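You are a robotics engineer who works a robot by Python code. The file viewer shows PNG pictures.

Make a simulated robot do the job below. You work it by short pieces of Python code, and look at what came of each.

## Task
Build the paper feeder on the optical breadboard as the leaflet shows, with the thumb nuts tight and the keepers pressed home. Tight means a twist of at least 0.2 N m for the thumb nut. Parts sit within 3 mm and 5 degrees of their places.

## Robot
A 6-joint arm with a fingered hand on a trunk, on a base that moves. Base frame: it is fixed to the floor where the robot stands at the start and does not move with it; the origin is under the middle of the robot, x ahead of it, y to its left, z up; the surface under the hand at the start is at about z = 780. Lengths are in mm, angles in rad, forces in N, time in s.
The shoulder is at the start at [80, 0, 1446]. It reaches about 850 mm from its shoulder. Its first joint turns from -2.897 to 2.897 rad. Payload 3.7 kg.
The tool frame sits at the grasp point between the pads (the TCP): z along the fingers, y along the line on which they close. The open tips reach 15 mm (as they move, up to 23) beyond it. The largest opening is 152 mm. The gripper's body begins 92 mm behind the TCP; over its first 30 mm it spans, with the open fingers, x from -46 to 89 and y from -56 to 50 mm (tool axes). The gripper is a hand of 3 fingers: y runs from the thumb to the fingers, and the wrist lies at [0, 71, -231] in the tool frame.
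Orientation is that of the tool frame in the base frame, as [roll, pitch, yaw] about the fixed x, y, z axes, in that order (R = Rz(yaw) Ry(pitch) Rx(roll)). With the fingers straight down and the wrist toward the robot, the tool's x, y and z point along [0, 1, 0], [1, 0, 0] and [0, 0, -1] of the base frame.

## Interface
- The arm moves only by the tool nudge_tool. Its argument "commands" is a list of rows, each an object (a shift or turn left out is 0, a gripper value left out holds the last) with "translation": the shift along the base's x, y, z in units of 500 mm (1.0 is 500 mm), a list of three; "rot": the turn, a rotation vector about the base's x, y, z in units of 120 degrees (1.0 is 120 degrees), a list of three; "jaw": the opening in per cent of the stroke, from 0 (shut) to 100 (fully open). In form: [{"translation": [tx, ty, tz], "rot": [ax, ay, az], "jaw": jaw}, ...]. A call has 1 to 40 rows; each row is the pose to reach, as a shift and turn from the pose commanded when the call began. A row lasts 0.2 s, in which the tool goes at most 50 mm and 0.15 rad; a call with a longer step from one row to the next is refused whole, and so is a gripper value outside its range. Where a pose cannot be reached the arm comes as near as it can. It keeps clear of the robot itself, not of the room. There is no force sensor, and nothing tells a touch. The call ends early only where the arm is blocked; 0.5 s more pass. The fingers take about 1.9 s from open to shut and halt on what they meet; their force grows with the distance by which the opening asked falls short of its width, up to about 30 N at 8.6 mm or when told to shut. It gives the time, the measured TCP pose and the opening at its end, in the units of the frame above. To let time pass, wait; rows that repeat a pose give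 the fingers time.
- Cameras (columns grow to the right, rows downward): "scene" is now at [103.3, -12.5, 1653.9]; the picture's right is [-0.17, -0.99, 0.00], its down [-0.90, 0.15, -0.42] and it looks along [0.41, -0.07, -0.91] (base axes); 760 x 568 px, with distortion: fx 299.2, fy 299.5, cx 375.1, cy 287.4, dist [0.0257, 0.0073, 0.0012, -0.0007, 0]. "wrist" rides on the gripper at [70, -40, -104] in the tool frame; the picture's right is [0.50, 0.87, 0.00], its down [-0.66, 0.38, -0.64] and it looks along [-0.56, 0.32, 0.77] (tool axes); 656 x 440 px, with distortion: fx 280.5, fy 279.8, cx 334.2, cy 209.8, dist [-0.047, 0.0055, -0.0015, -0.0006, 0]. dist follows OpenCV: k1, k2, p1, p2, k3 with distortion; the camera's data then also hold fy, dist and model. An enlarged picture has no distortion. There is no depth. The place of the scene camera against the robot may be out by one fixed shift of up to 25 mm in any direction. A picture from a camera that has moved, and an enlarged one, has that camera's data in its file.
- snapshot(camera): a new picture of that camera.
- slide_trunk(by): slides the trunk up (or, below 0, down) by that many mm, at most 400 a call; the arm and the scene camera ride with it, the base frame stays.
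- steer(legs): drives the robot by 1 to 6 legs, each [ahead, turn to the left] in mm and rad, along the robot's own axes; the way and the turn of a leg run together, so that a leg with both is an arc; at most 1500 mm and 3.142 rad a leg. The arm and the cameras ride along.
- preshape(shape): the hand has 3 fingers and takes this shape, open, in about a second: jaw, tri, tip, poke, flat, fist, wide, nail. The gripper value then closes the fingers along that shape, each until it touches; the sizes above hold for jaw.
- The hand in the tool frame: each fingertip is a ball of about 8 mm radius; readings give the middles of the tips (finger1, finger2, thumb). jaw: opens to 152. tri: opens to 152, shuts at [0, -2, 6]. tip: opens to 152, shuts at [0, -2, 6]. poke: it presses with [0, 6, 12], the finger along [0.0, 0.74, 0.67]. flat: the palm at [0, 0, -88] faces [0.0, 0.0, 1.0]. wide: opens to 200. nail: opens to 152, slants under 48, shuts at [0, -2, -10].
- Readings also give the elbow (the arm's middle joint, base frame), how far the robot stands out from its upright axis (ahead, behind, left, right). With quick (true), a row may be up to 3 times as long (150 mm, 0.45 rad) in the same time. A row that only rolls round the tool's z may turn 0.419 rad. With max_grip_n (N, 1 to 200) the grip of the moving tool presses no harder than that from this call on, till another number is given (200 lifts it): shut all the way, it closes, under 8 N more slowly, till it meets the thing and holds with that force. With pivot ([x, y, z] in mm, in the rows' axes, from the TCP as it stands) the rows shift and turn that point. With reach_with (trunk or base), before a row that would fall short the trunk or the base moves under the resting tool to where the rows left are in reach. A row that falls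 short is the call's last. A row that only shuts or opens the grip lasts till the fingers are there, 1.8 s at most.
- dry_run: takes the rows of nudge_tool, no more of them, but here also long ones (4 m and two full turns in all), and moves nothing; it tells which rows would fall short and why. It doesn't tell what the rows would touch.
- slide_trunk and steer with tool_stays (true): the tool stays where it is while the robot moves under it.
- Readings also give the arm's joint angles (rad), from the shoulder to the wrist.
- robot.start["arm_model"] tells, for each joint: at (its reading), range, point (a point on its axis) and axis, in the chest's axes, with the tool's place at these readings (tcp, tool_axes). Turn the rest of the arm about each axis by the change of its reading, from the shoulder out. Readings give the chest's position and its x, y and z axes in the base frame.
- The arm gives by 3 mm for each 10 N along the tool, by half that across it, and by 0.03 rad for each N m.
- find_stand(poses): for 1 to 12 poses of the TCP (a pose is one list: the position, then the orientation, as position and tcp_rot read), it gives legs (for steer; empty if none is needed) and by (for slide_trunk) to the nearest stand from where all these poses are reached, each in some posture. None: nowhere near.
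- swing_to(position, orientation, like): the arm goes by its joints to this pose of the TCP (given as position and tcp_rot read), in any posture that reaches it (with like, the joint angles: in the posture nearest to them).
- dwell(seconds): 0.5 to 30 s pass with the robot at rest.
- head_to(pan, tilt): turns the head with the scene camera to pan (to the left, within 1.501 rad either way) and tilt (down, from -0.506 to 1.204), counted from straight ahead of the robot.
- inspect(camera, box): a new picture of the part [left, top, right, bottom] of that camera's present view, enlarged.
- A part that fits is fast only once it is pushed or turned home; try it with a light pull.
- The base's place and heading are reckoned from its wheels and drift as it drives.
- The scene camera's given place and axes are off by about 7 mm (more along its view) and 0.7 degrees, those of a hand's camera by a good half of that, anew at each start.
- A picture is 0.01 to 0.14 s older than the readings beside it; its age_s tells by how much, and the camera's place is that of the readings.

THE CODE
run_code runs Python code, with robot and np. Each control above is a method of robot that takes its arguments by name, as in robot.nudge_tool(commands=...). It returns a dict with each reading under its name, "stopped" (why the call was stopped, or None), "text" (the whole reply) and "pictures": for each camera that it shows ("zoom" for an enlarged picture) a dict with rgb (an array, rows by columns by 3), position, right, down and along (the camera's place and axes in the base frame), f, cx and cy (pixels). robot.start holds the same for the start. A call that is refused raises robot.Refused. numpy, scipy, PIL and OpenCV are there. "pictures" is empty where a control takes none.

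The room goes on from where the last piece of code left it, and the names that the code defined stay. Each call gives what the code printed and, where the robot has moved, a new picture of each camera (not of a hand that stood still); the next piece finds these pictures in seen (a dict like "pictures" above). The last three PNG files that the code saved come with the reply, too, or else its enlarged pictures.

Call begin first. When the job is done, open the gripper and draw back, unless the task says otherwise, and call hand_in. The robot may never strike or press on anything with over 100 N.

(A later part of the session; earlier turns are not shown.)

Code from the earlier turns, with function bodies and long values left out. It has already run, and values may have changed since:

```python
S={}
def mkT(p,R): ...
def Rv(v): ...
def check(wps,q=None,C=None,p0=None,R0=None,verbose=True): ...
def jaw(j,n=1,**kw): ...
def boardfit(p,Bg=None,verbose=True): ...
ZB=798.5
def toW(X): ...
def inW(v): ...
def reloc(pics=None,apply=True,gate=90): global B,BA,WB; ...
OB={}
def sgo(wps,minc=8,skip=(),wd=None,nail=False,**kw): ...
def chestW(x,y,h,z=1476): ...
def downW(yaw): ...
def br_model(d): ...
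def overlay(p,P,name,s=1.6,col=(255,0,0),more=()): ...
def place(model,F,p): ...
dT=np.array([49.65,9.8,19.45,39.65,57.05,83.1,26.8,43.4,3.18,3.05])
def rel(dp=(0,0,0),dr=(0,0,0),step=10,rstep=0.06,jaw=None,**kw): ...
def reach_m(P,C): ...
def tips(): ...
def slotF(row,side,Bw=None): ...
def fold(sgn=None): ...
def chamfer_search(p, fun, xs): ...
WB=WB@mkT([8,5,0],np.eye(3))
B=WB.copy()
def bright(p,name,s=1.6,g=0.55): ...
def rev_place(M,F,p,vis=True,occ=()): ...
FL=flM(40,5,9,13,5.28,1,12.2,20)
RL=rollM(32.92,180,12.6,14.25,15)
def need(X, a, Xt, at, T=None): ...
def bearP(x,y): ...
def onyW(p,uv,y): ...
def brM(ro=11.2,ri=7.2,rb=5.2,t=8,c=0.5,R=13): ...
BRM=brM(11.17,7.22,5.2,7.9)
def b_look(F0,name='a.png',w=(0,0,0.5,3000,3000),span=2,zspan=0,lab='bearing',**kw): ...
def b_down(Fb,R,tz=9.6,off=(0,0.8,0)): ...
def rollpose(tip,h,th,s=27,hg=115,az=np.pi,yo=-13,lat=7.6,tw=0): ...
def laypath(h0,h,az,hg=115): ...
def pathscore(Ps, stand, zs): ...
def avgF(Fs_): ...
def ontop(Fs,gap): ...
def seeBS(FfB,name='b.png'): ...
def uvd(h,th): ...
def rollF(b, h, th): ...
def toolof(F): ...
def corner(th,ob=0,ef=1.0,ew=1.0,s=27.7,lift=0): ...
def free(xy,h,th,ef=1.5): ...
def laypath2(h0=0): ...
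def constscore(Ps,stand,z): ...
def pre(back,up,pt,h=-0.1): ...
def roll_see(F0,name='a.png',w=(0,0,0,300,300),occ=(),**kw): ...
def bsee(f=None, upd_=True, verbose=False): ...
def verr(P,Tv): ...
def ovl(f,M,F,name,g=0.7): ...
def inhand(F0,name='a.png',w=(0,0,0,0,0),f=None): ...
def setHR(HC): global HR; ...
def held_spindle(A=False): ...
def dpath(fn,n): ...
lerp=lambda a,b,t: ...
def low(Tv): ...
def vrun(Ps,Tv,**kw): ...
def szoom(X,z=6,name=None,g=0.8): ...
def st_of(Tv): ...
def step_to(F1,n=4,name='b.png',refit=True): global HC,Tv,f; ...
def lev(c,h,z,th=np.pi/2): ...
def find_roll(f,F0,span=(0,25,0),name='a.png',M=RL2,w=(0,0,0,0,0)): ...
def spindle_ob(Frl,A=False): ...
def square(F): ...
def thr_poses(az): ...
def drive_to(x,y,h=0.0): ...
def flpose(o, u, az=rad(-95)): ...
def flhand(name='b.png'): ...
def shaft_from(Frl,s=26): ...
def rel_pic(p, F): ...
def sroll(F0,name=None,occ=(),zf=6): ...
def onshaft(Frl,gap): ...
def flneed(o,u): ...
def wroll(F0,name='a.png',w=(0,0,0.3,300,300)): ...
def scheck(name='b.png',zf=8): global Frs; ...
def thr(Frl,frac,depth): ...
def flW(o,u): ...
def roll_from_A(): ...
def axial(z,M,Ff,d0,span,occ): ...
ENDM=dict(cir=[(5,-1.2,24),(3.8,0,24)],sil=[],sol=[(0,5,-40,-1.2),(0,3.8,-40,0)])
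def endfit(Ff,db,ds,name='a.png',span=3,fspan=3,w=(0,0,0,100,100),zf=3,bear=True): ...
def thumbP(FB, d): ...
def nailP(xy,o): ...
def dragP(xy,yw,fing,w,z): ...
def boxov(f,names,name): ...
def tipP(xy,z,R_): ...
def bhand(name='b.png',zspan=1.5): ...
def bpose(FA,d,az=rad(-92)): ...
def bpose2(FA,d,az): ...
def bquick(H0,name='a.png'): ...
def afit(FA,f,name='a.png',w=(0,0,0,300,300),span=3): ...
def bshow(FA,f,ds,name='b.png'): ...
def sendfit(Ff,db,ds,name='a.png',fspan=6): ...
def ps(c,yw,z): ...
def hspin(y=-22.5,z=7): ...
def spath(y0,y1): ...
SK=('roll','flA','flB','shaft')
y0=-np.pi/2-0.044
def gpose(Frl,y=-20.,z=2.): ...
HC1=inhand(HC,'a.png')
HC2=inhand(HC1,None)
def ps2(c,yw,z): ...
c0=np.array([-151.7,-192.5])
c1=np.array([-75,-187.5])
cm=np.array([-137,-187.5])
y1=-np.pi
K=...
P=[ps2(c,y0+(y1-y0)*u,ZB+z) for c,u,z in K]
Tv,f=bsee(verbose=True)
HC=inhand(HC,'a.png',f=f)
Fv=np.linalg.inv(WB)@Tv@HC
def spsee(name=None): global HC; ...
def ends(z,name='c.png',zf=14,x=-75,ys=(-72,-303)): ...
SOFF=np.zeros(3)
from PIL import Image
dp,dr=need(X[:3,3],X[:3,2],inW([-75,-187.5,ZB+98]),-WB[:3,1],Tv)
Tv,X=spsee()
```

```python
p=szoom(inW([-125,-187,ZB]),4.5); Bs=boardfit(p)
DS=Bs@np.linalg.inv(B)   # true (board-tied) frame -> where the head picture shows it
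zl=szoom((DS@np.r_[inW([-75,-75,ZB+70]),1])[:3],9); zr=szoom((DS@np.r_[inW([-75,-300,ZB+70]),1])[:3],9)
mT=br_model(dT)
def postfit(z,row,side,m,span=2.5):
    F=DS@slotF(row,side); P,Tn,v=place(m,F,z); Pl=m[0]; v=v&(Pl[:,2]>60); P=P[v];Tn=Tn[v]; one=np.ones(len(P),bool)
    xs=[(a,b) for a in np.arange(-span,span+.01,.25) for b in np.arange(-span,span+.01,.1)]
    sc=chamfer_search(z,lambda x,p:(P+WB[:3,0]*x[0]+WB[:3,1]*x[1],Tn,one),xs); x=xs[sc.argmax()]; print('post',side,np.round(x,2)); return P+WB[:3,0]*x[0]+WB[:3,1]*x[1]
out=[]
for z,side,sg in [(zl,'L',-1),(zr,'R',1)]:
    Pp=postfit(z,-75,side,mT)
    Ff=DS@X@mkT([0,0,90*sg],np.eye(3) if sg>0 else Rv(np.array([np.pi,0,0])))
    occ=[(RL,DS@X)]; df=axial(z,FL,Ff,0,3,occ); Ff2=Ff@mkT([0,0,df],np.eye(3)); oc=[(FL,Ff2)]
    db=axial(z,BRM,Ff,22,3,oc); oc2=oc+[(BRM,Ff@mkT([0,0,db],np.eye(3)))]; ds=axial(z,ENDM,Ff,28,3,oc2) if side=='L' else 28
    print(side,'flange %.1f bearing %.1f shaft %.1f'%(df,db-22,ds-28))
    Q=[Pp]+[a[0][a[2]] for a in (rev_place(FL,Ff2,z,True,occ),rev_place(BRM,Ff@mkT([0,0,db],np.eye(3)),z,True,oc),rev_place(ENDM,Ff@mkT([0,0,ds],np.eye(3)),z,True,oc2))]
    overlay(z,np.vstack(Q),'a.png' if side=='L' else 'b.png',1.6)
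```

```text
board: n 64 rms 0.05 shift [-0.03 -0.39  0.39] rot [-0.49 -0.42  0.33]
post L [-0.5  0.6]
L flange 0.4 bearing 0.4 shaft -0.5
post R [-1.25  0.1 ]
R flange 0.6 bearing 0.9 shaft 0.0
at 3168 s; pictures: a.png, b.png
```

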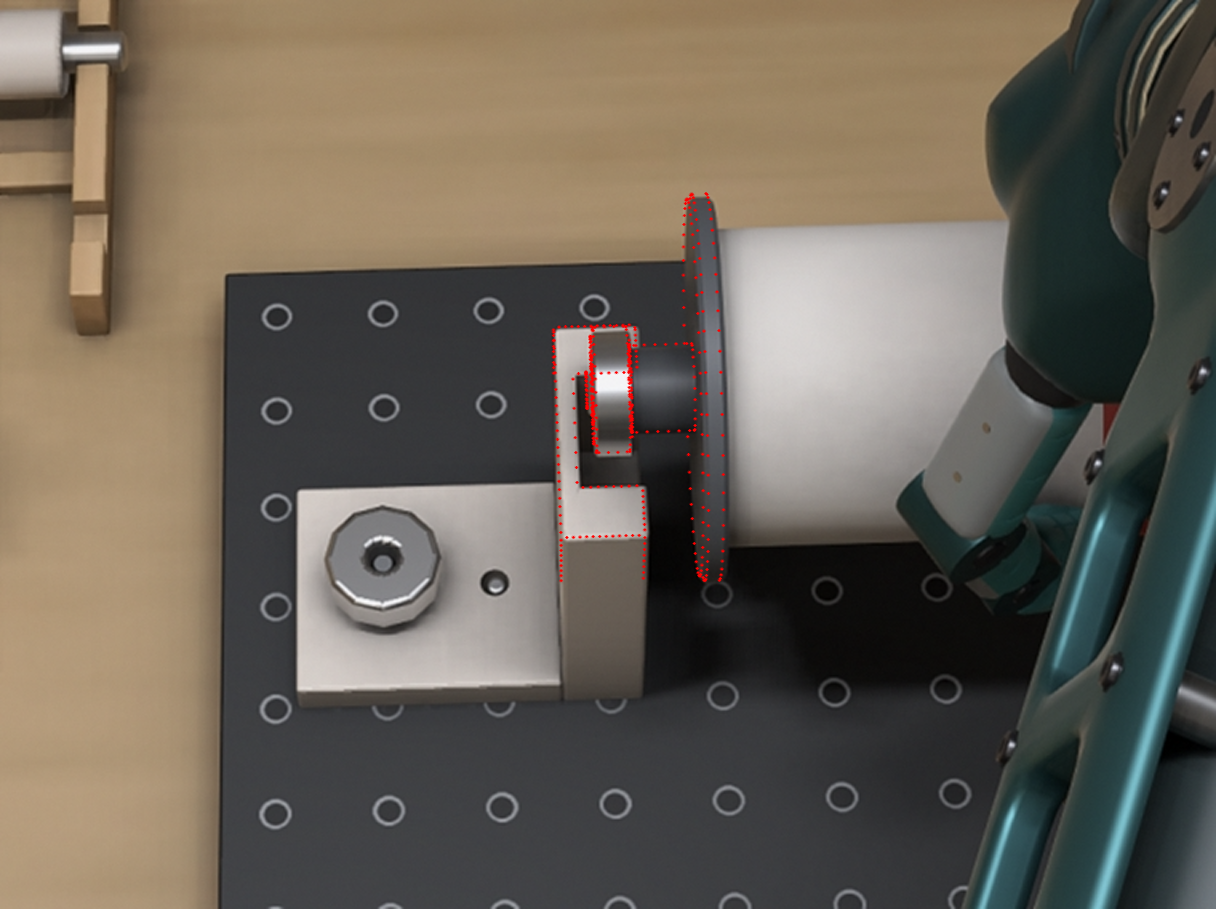

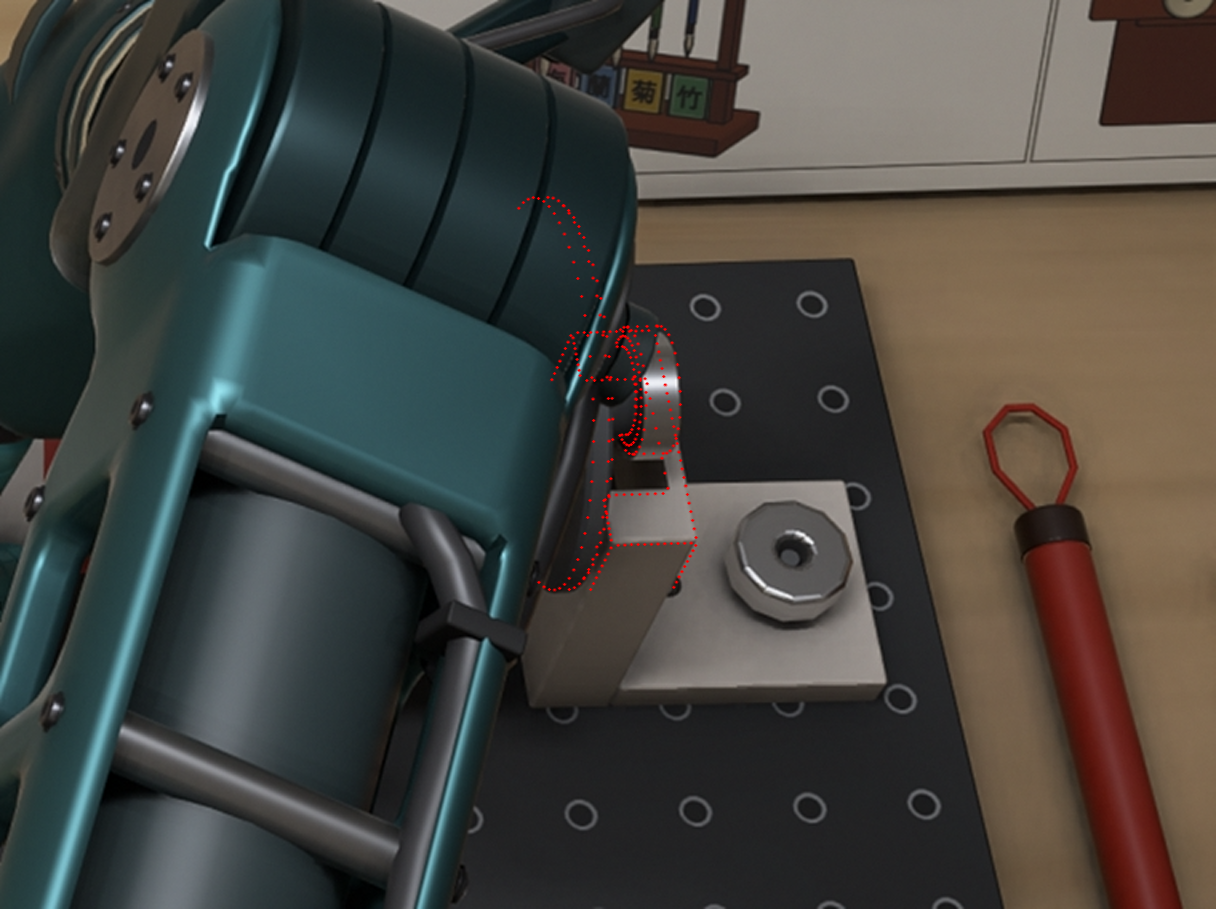

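```python
def spto(z,x=-75.2,y=-186.65,step=2,rot=True):
    global Tv,X
    dp,dr=need(X[:3,3],X[:3,2],inW([x,y,ZB+z]),-WB[:3,1] if rot else X[:3,2],Tv); print('move',dp,dr.round(4).tolist())
    rel(dp,dr,step=step); Tv,X=spsee()
spto(90.5); ends(ZB+85)
```

```text
move [-0.91  1.16 -8.44] [0.0056, -0.0007, 0.0005]
roll W [ -75.1  -186.9   887.71] axis [-0.001, -1.0, -0.002] fit 263/414
in hand [-1.09, -24.95, 1.64] [1000.0, 2.0, -7.0]
  by board: [ -76.16 -186.88   90.55] [-0.0009, -1.0, -0.0024]
at 3170 s; pictures: scene, wrist, c.png
```

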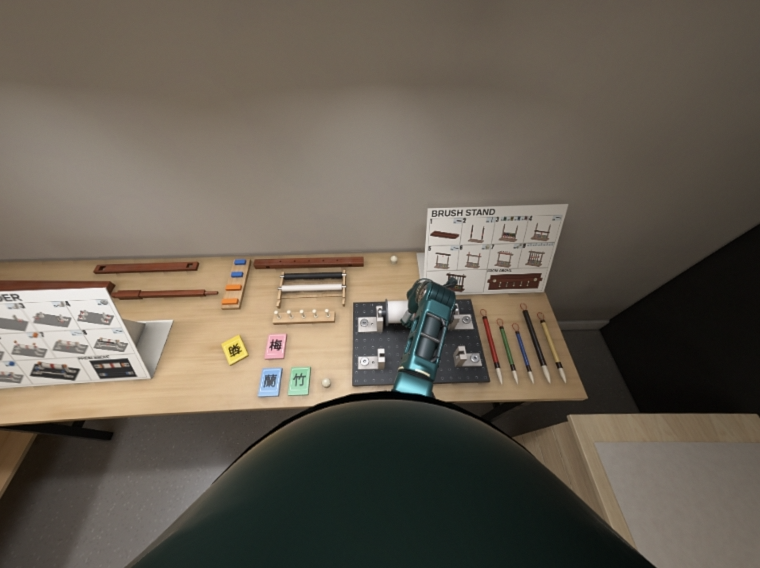

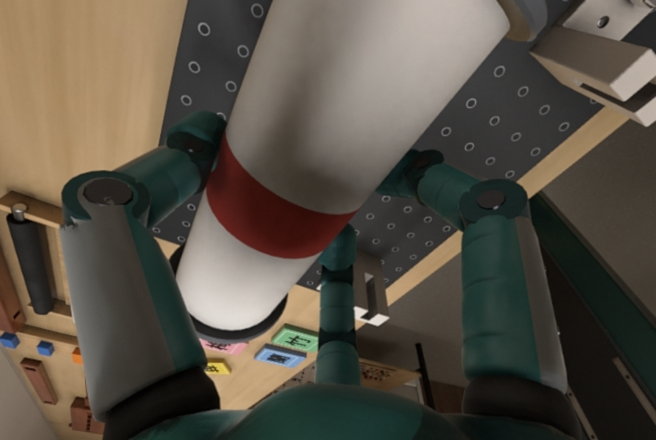

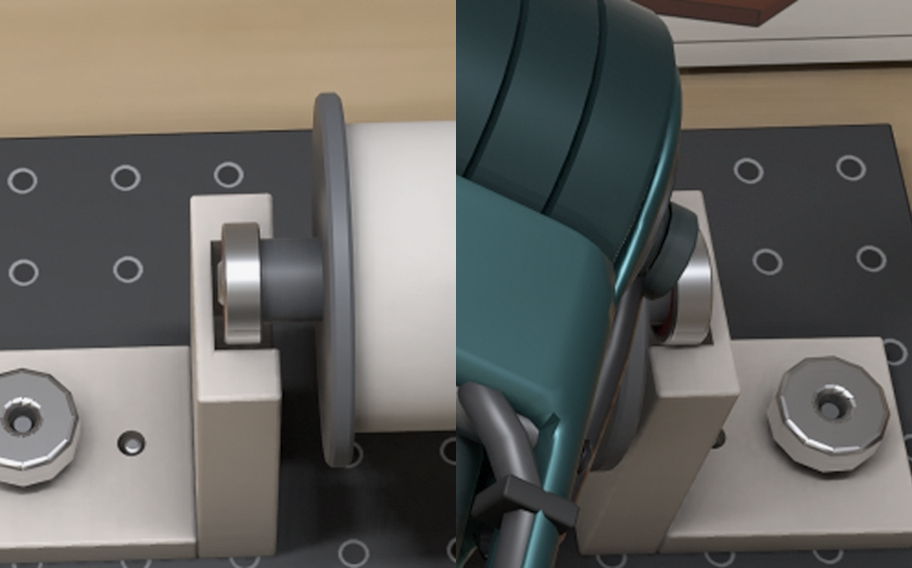

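```python
spto(83.5,x=-75.3,y=-186.7,rot=False); ends(ZB+80)
```

```text
move [ 0.88  0.06 -7.05] [0.0, 0.0, 0.0]
roll W [ -74.48 -186.21  879.48] axis [0.0, -1.0, -0.002] fit 263/414
in hand [-1.08, -24.94, 1.65] [1000.0, 2.0, -7.0]
  by board: [ -74.83 -186.21   81.8 ] [0.0008, -1.0, -0.0018]
at 3172 s; pictures: scene, wrist, c.png
```

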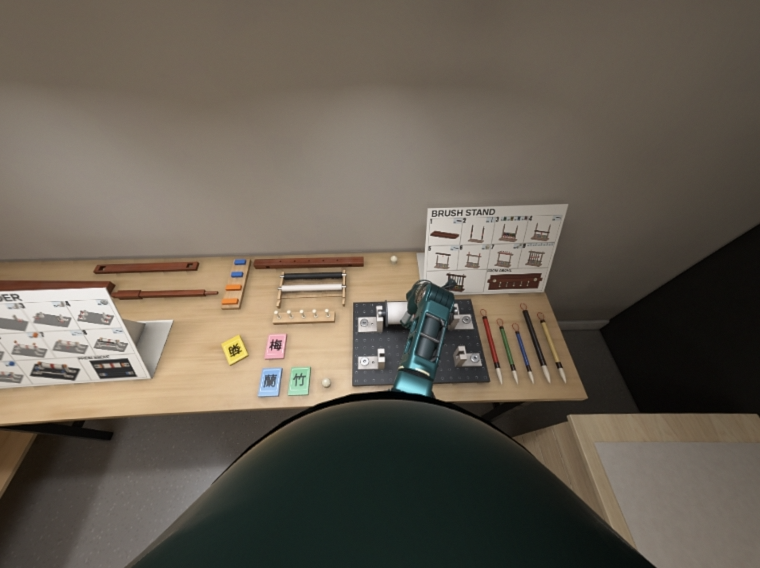

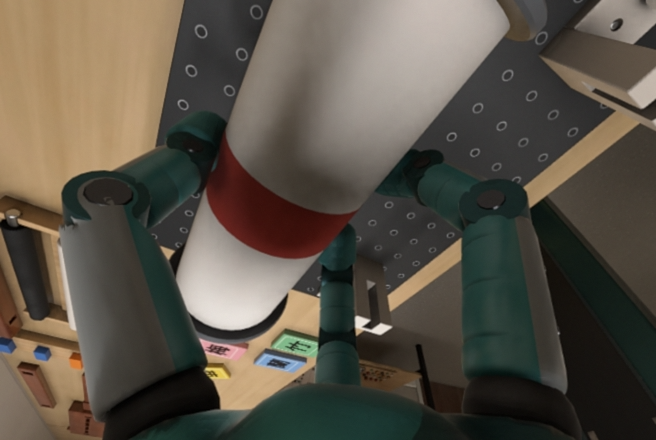

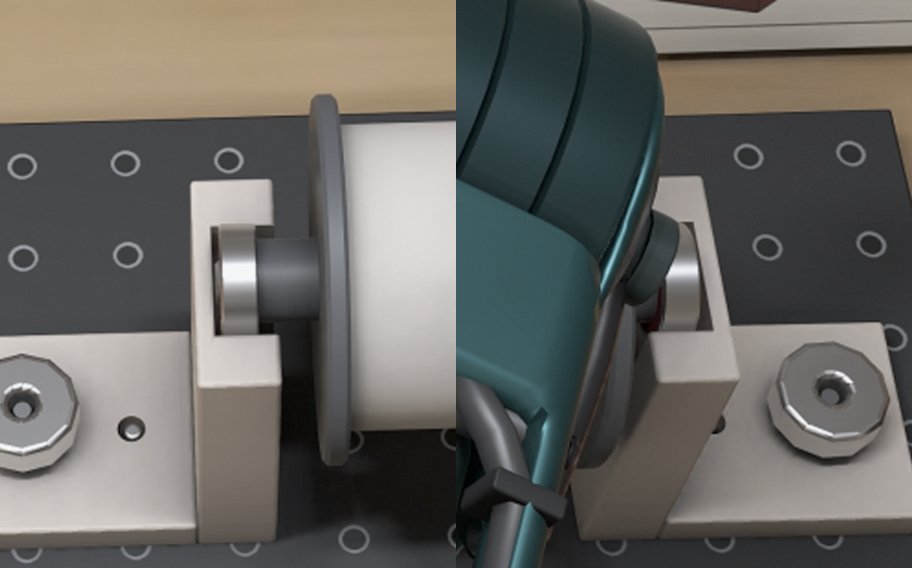

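```python
spto(72,x=-75.3,y=-186.9,rot=False); spto(64,x=-75.3,y=-187.0,rot=False); ends(ZB+75)
```

```text
move [-0.55 -0.63 -9.8 ] [0.0, 0.0, 0.0]
roll W [ -75.33 -186.45  871.11] axis [0.001, -1.0, -0.002] fit 261/414
in hand [-1.05, -24.96, 1.64] [1000.0, 2.0, -7.0]
  by board: [ -75.91 -186.01   72.28] [0.0003, -1.0, -0.0029]
move [ 0.47 -1.06 -8.28] [0.0, 0.0, 0.0]
roll W [ -75.3  -188.71  863.62] axis [-0.001, -1.0, -0.002] fit 256/414
in hand [-1.02, -24.97, 1.62] [1000.0, 2.0, -7.0]
  by board: [ -75.53 -188.33   65.48] [-0.0003, -1.0, -0.0025]
at 3177 s; pictures: scene, wrist, c.png
```

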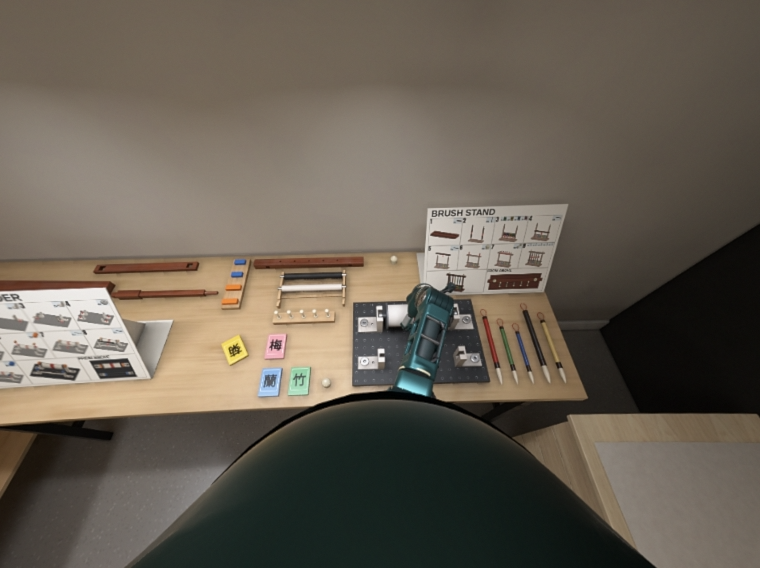

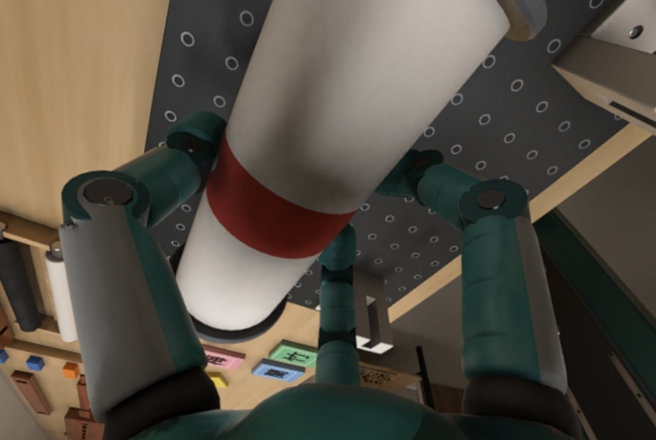

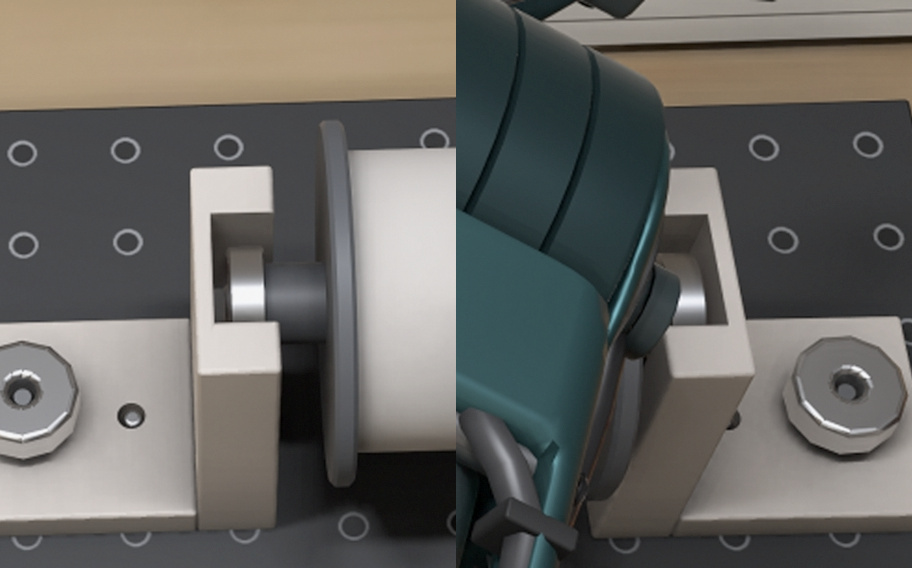

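```python
spto(61.5,x=-75.3,y=-187.5,rot=False,step=1.5)
spto(Tv is not None and (toW(X[:3,3])[2]-ZB-2.5),x=-75.3,y=-187.5,rot=False,step=1.5); ends(ZB+75)
```

```text
move [ 0.33  0.79 -3.98] [0.0, 0.0, 0.0]
roll W [ -73.82 -186.81  859.34] axis [0.001, -1.0, -0.002] fit 260/414
in hand [-1.03, -24.97, 1.62] [1000.0, 2.0, -7.0]
  by board: [ -74.66 -187.15   60.85] [0.0002, -1.0, -0.002]
move [-0.68 -0.27 -2.5 ] [0.0, 0.0, 0.0]
roll W [ -75.15 -188.18  857.31] axis [0.0, -1.0, -0.001] fit 263/414
in hand [-1.04, -24.98, 1.54] [1000.0, 2.0, -8.0]
  by board: [ -75.73 -187.11   59.64] [0.0003, -1.0, -0.0015]
at 3180 s; pictures: scene, wrist, c.png
```

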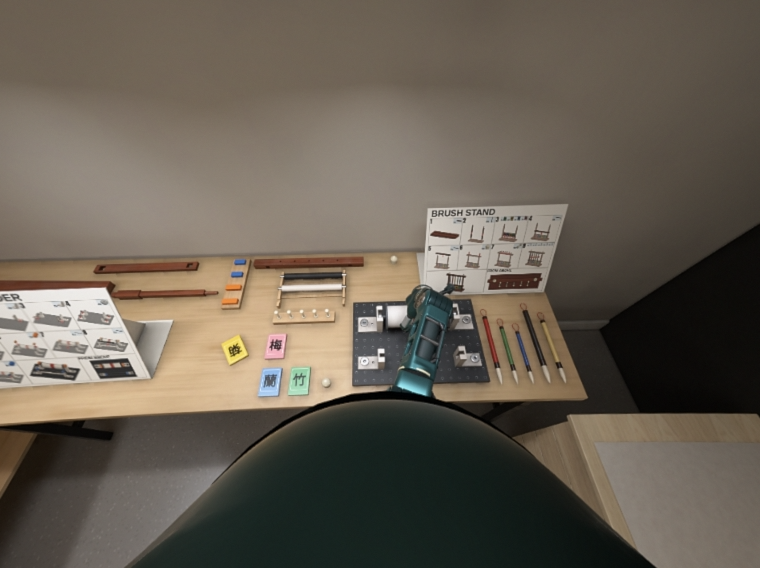

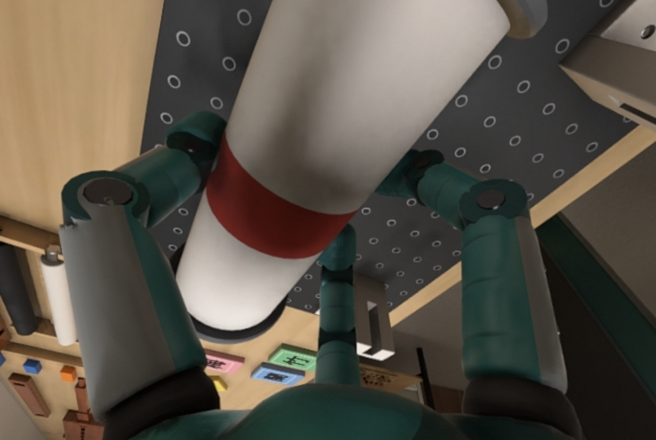

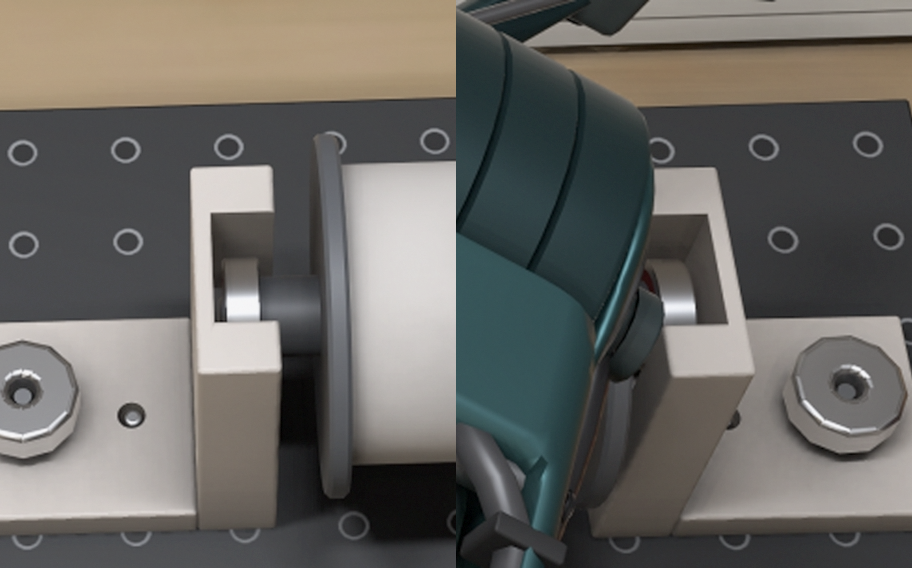

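```python
rel((0,0,-2),step=1); Tv,X=spsee()
```

```text
roll W [ -74.26 -187.91  856.9 ] axis [0.001, -1.0, -0.001] fit 263/414
in hand [-1.03, -25.01, 1.39] [1000.0, 1.0, -9.0]
  by board: [ -75.41 -186.91   58.81] [0.0012, -1.0, 0.0001]
at 3181 s; pictures: scene, wrist, 3671_zoom.png, 3672_zoom.png
```

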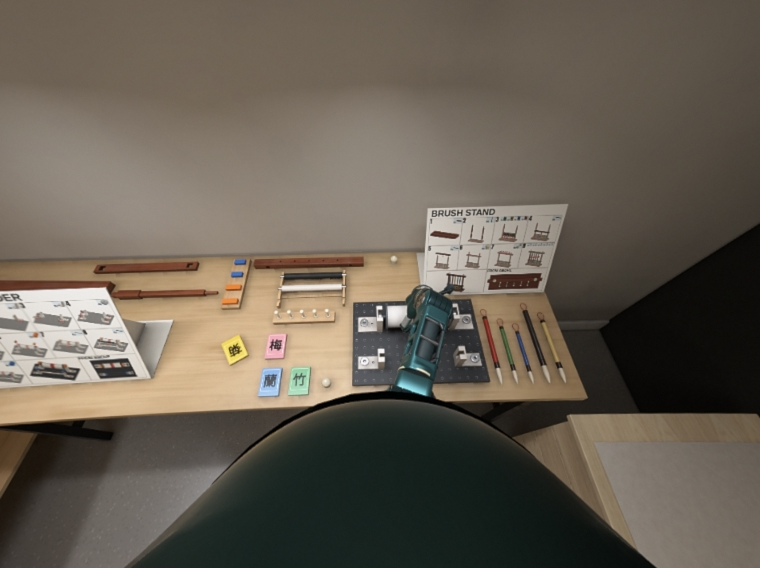

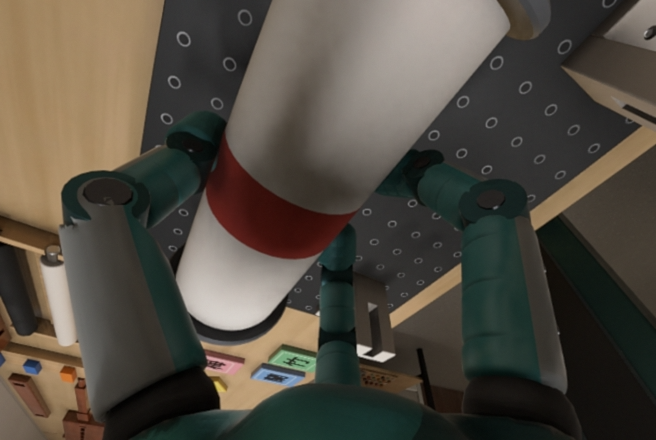

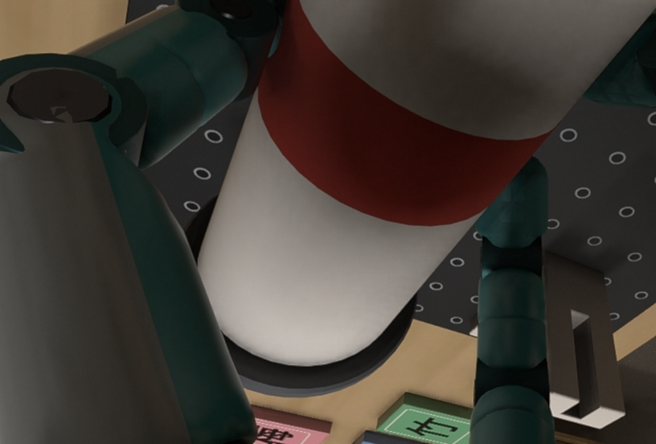

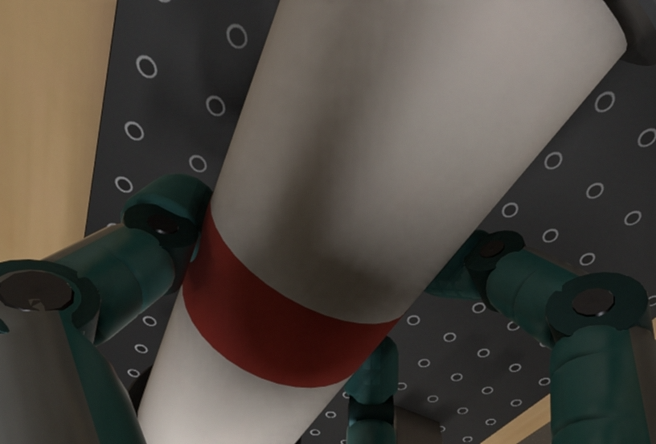

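```python
jaw(84,1); tips(); tips()
Xs=X.copy(); spindle_ob(square(Xs) if False else Xs,True); S['held']=None
Tv,X2=spsee('a.png')
sgo([(S['p']+[0,0,75],S['R'])],minc=1,step=12)
ends(ZB+75)
```

```text
127.6 [[61.7, 35.8, 6.2], [-61.6, 36.2, 5.7], [0.1, -72.5, 5.9]]
127.8 [[61.7, 35.8, 6.2], [-61.6, 36.2, 5.7], [0.1, -72.5, 5.9]]
roll W [ -74.37 -187.65  856.48] axis [0.005, -1.0, 0.0] fit 308/414
in hand [-0.98, -25.1, -0.14] [1000.0, -2.0, -10.0]
  by board: [ -75.44 -186.97   58.79] [0.0037, -1.0, 0.0006]
clear: roll 6(th1@0), flB 22(f11@0), flA 25(f21@0), shaft 28(th0@0)
at 3187 s; pictures: scene, wrist, a.png, c.png
```

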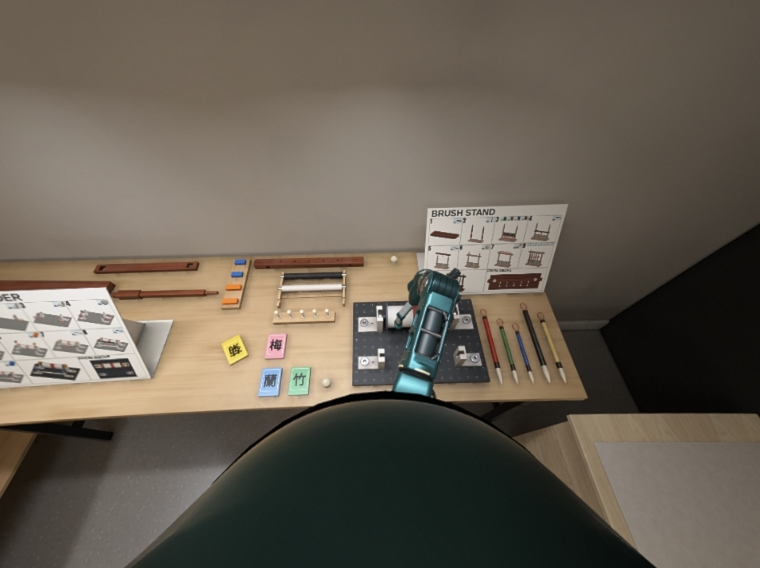

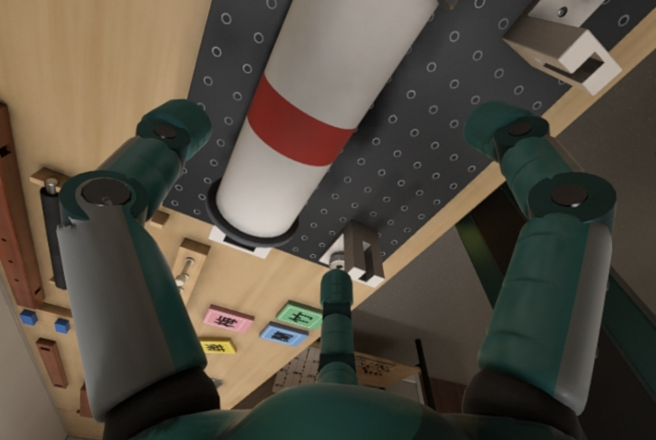

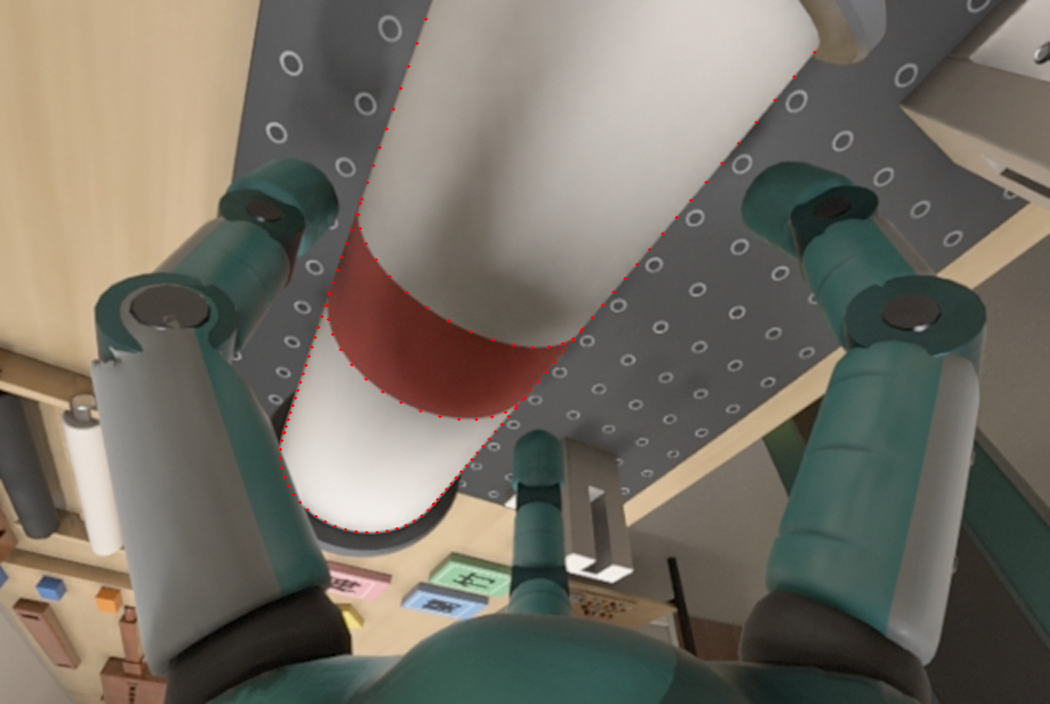

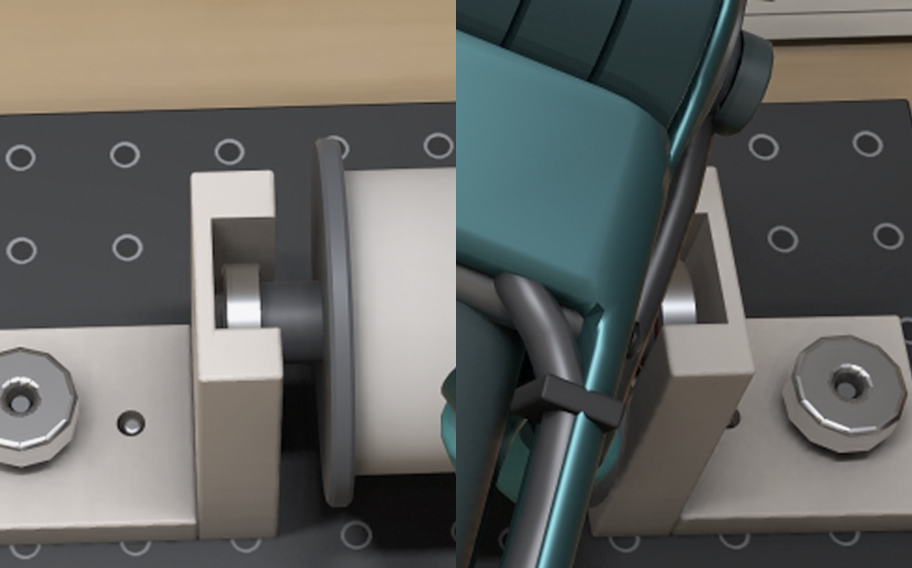

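```python
sgo([(S['p']+[0,0,40],S['R'])],minc=8)
jaw(40,1)
fold()
print(OB['krack'],OB['white'],OB['black'])
reloc()
drive_to(-600,440,0.0)
```

```text
clear: 
clear: 
('b', array([[  1. ,   0. ,   0. , 114.5],
       [  0. ,   1. ,   0. , 424. ],
       [  0. ,   0. ,   1. , 794.5],
       [  0. ,   0. ,   0. ,   1. ]]), array([103.5,  30. ,  17.5])) ('b', array([[  1.  ,   0.  ,   0.  ,  79.  ],
       [  0.  ,   1.  ,   0.  , 154.5 ],
       [  0.  ,   0.  ,   1.  , 793.25],
       [  0.  ,   0.  ,   0.  ,   1.  ]]), array([ 11.  , 118.5 ,  16.25])) ('b', array([[  1. ,   0. ,   0. , 131. ],
       [  0. ,   1. ,   0. , 154.5],
       [  0. ,   0. ,   1. , 793.5],
       [  0. ,   0. ,   0. ,   1. ]]), array([ 12. , 118.5,  16.5]))
reloc: 546 of 1548, turn 0.0001, shift [0.29 0.07] at [-91. 109.] spread [132. 397.]
reloc: 575 of 2132, turn 0.0016, shift [  7.62 -14.5 ] at [-79. 153.] spread [153. 558.]
base [-624.33  443.61    0.  ]
at 3205 s; pictures: scene, wrist
```

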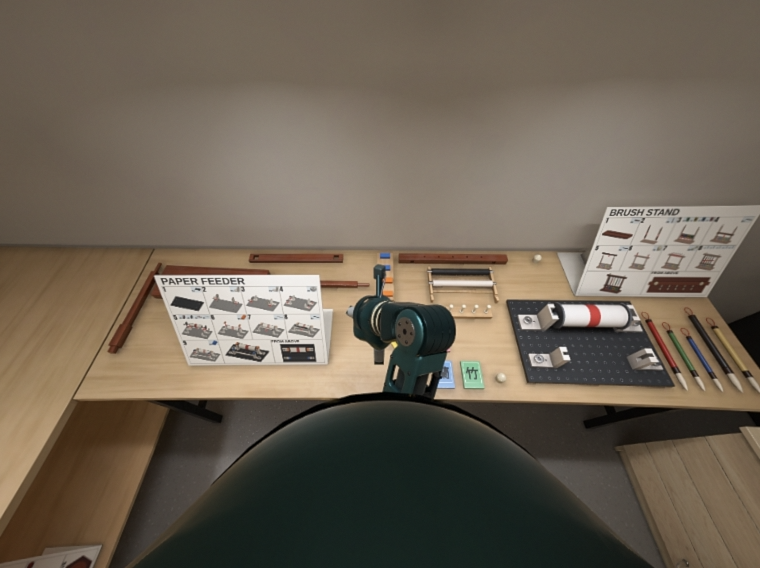

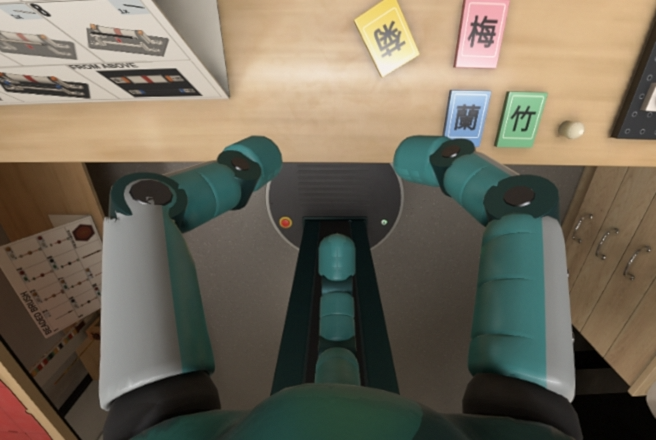

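```python
for nm,bx in [('a.png',[170,308,250,368]),('b.png',[205,310,257,344]),('c.png',[240,308,322,368])]:
    p=robot.inspect(camera='scene',box=bx)['pictures']['zoom']; bright(p,nm,g=0.9)
import glob,os
print(sorted([x for x in glob.glob('*.png') if not x[0].isdigit()])[:80])
```

```text
['a.png', 'b.png', 'c.png', 'jaw.png', 'nail.png', 'tip.png', 'tri.png']
at 3205 s; pictures: a.png, b.png, c.png
```

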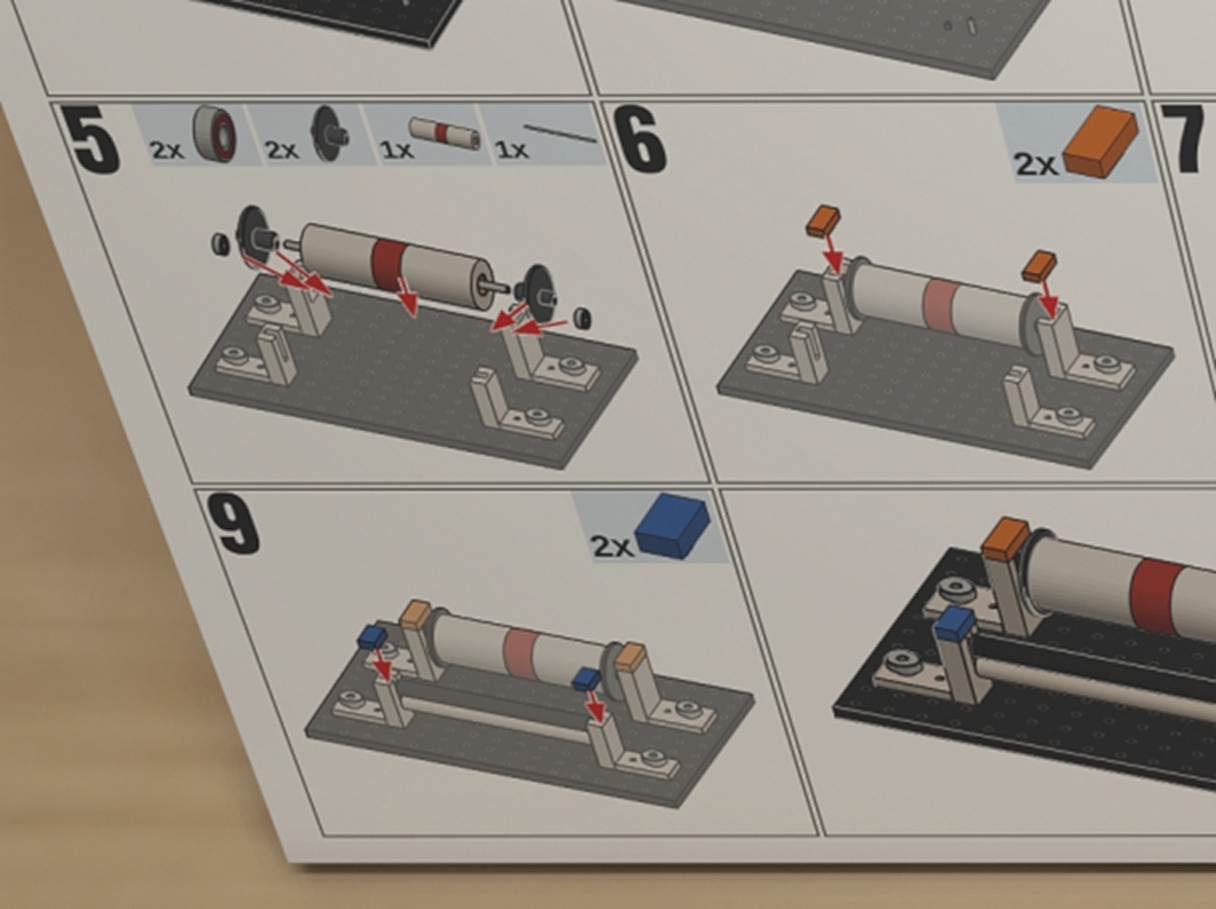

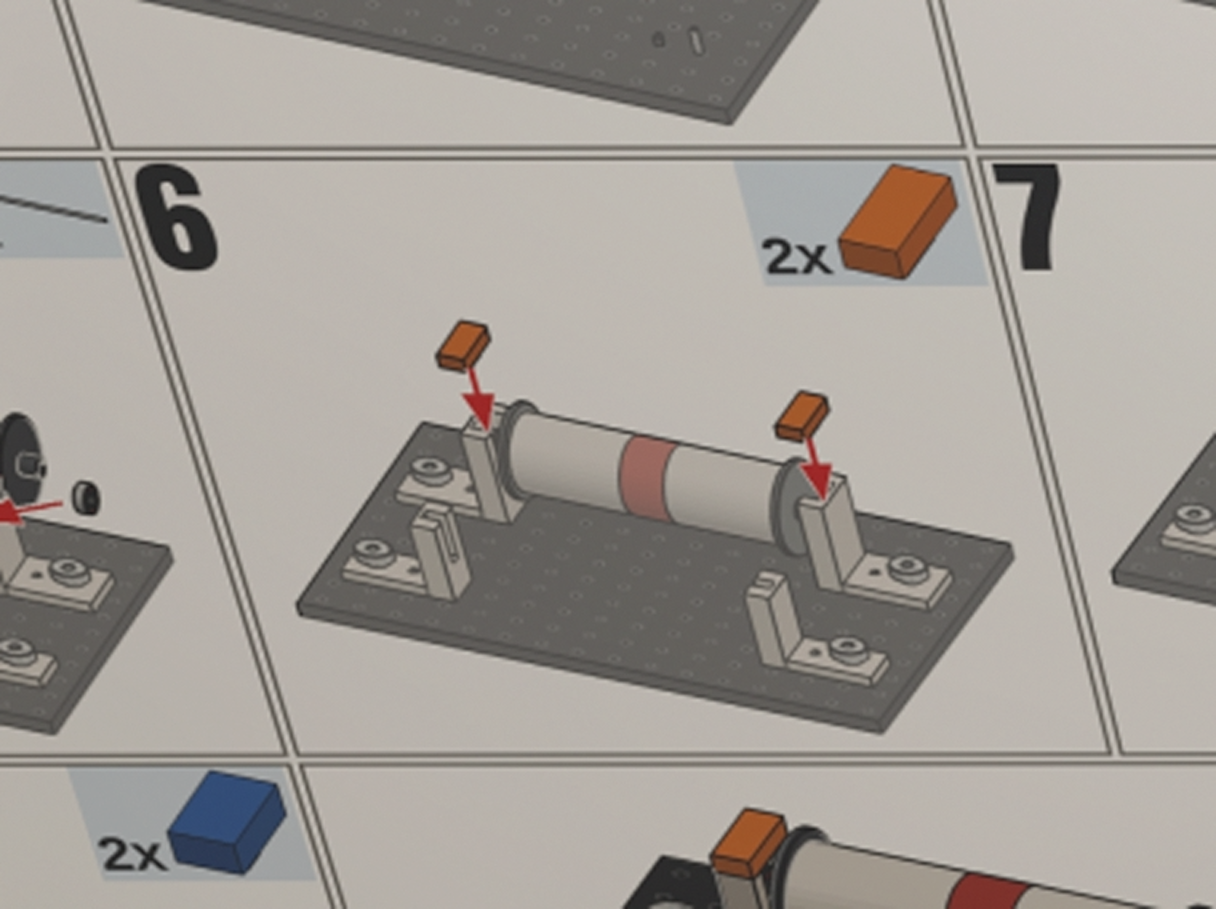

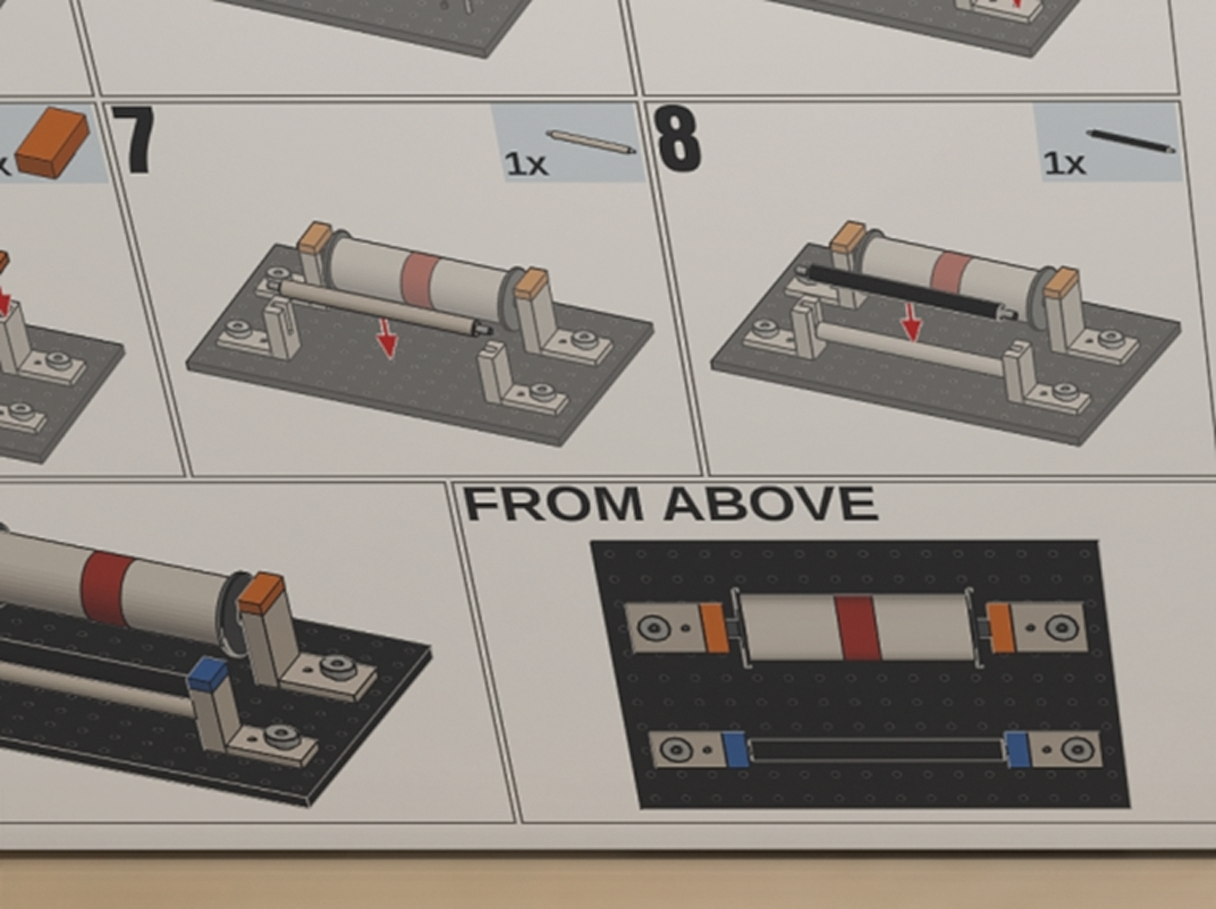

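```python
for yw in (np.pi/2,-np.pi/2):
  for st in [(-560,300),(-560,424),(-560,550)]:
    for tz in (1300,1380,1450):
        C=chestW(*st,0,tz); print(round(yw,2),st,tz,[round(float(reach_m((inW([x,424,z]),downW(yw)),C)[0]),2) for x in (30,88,146,203) for z in (815,890)])
```

```text
1.57 (-560, 300) 1300 [0.14, 0.06, -9.0, -9.0, -9.0, -9.0, -9.0, -9.0]
1.57 (-560, 300) 1380 [-9.0, 0.07, -9.0, -9.0, -9.0, -9.0, -9.0, -9.0]
1.57 (-560, 300) 1450 [-9.0, -9.0, -9.0, -9.0, -9.0, -9.0, -9.0, -9.0]
1.57 (-560, 424) 1300 [0.31, 0.1, -9.0, 0.2, -9.0, -9.0, -9.0, -9.0]
1.57 (-560, 424) 1380 [-9.0, 0.32, -9.0, -9.0, -9.0, -9.0, -9.0, -9.0]
1.57 (-560, 424) 1450 [-9.0, -9.0, -9.0, -9.0, -9.0, -9.0, -9.0, -9.0]
1.57 (-560, 550) 1300 [0.46, 0.25, -9.0, 0.23, -9.0, -9.0, -9.0, -9.0]
1.57 (-560, 550) 1380 [-9.0, 0.48, -9.0, -9.0, -9.0, -9.0, -9.0, -9.0]
1.57 (-560, 550) 1450 [-9.0, -9.0, -9.0, -9.0, -9.0, -9.0, -9.0, -9.0]
-1.57 (-560, 300) 1300 [0.46, 0.25, -9.0, 0.23, -9.0, -9.0, -9.0, -9.0]
-1.57 (-560, 300) 1380 [-9.0, 0.47, -9.0, -9.0, -9.0, -9.0, -9.0, -9.0]
-1.57 (-560, 300) 1450 [-9.0, -9.0, -9.0, -9.0, -9.0, -9.0, -9.0, -9.0]
-1.57 (-560, 424) 1300 [0.31, 0.1, -9.0, 0.2, -9.0, -9.0, -9.0, -9.0]
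-1.57 (-560, 424) 1380 [-9.0, 0.32, -9.0, -9.0, -9.0, -9.0, -9.0, -9.0]
-1.57 (-560, 424) 1450 [-9.0, -9.0, -9.0, -9.0, -9.0, -9.0, -9.0, -9.0]
-1.57 (-560, 550) 1300 [0.12, 0.06, -9.0, -9.0, -9.0, -9.0, -9.0, -9.0]
-1.57 (-560, 550) 1380 [-9.0, 0.05, -9.0, -9.0, -9.0, -9.0, -9.0, -9.0]
-1.57 (-560, 550) 1450 [-9.0, -9.0, -9.0, -9.0, -9.0, -9.0, -9.0, -9.0]
at 3205 s; pictures: none, as the robot has not moved
```

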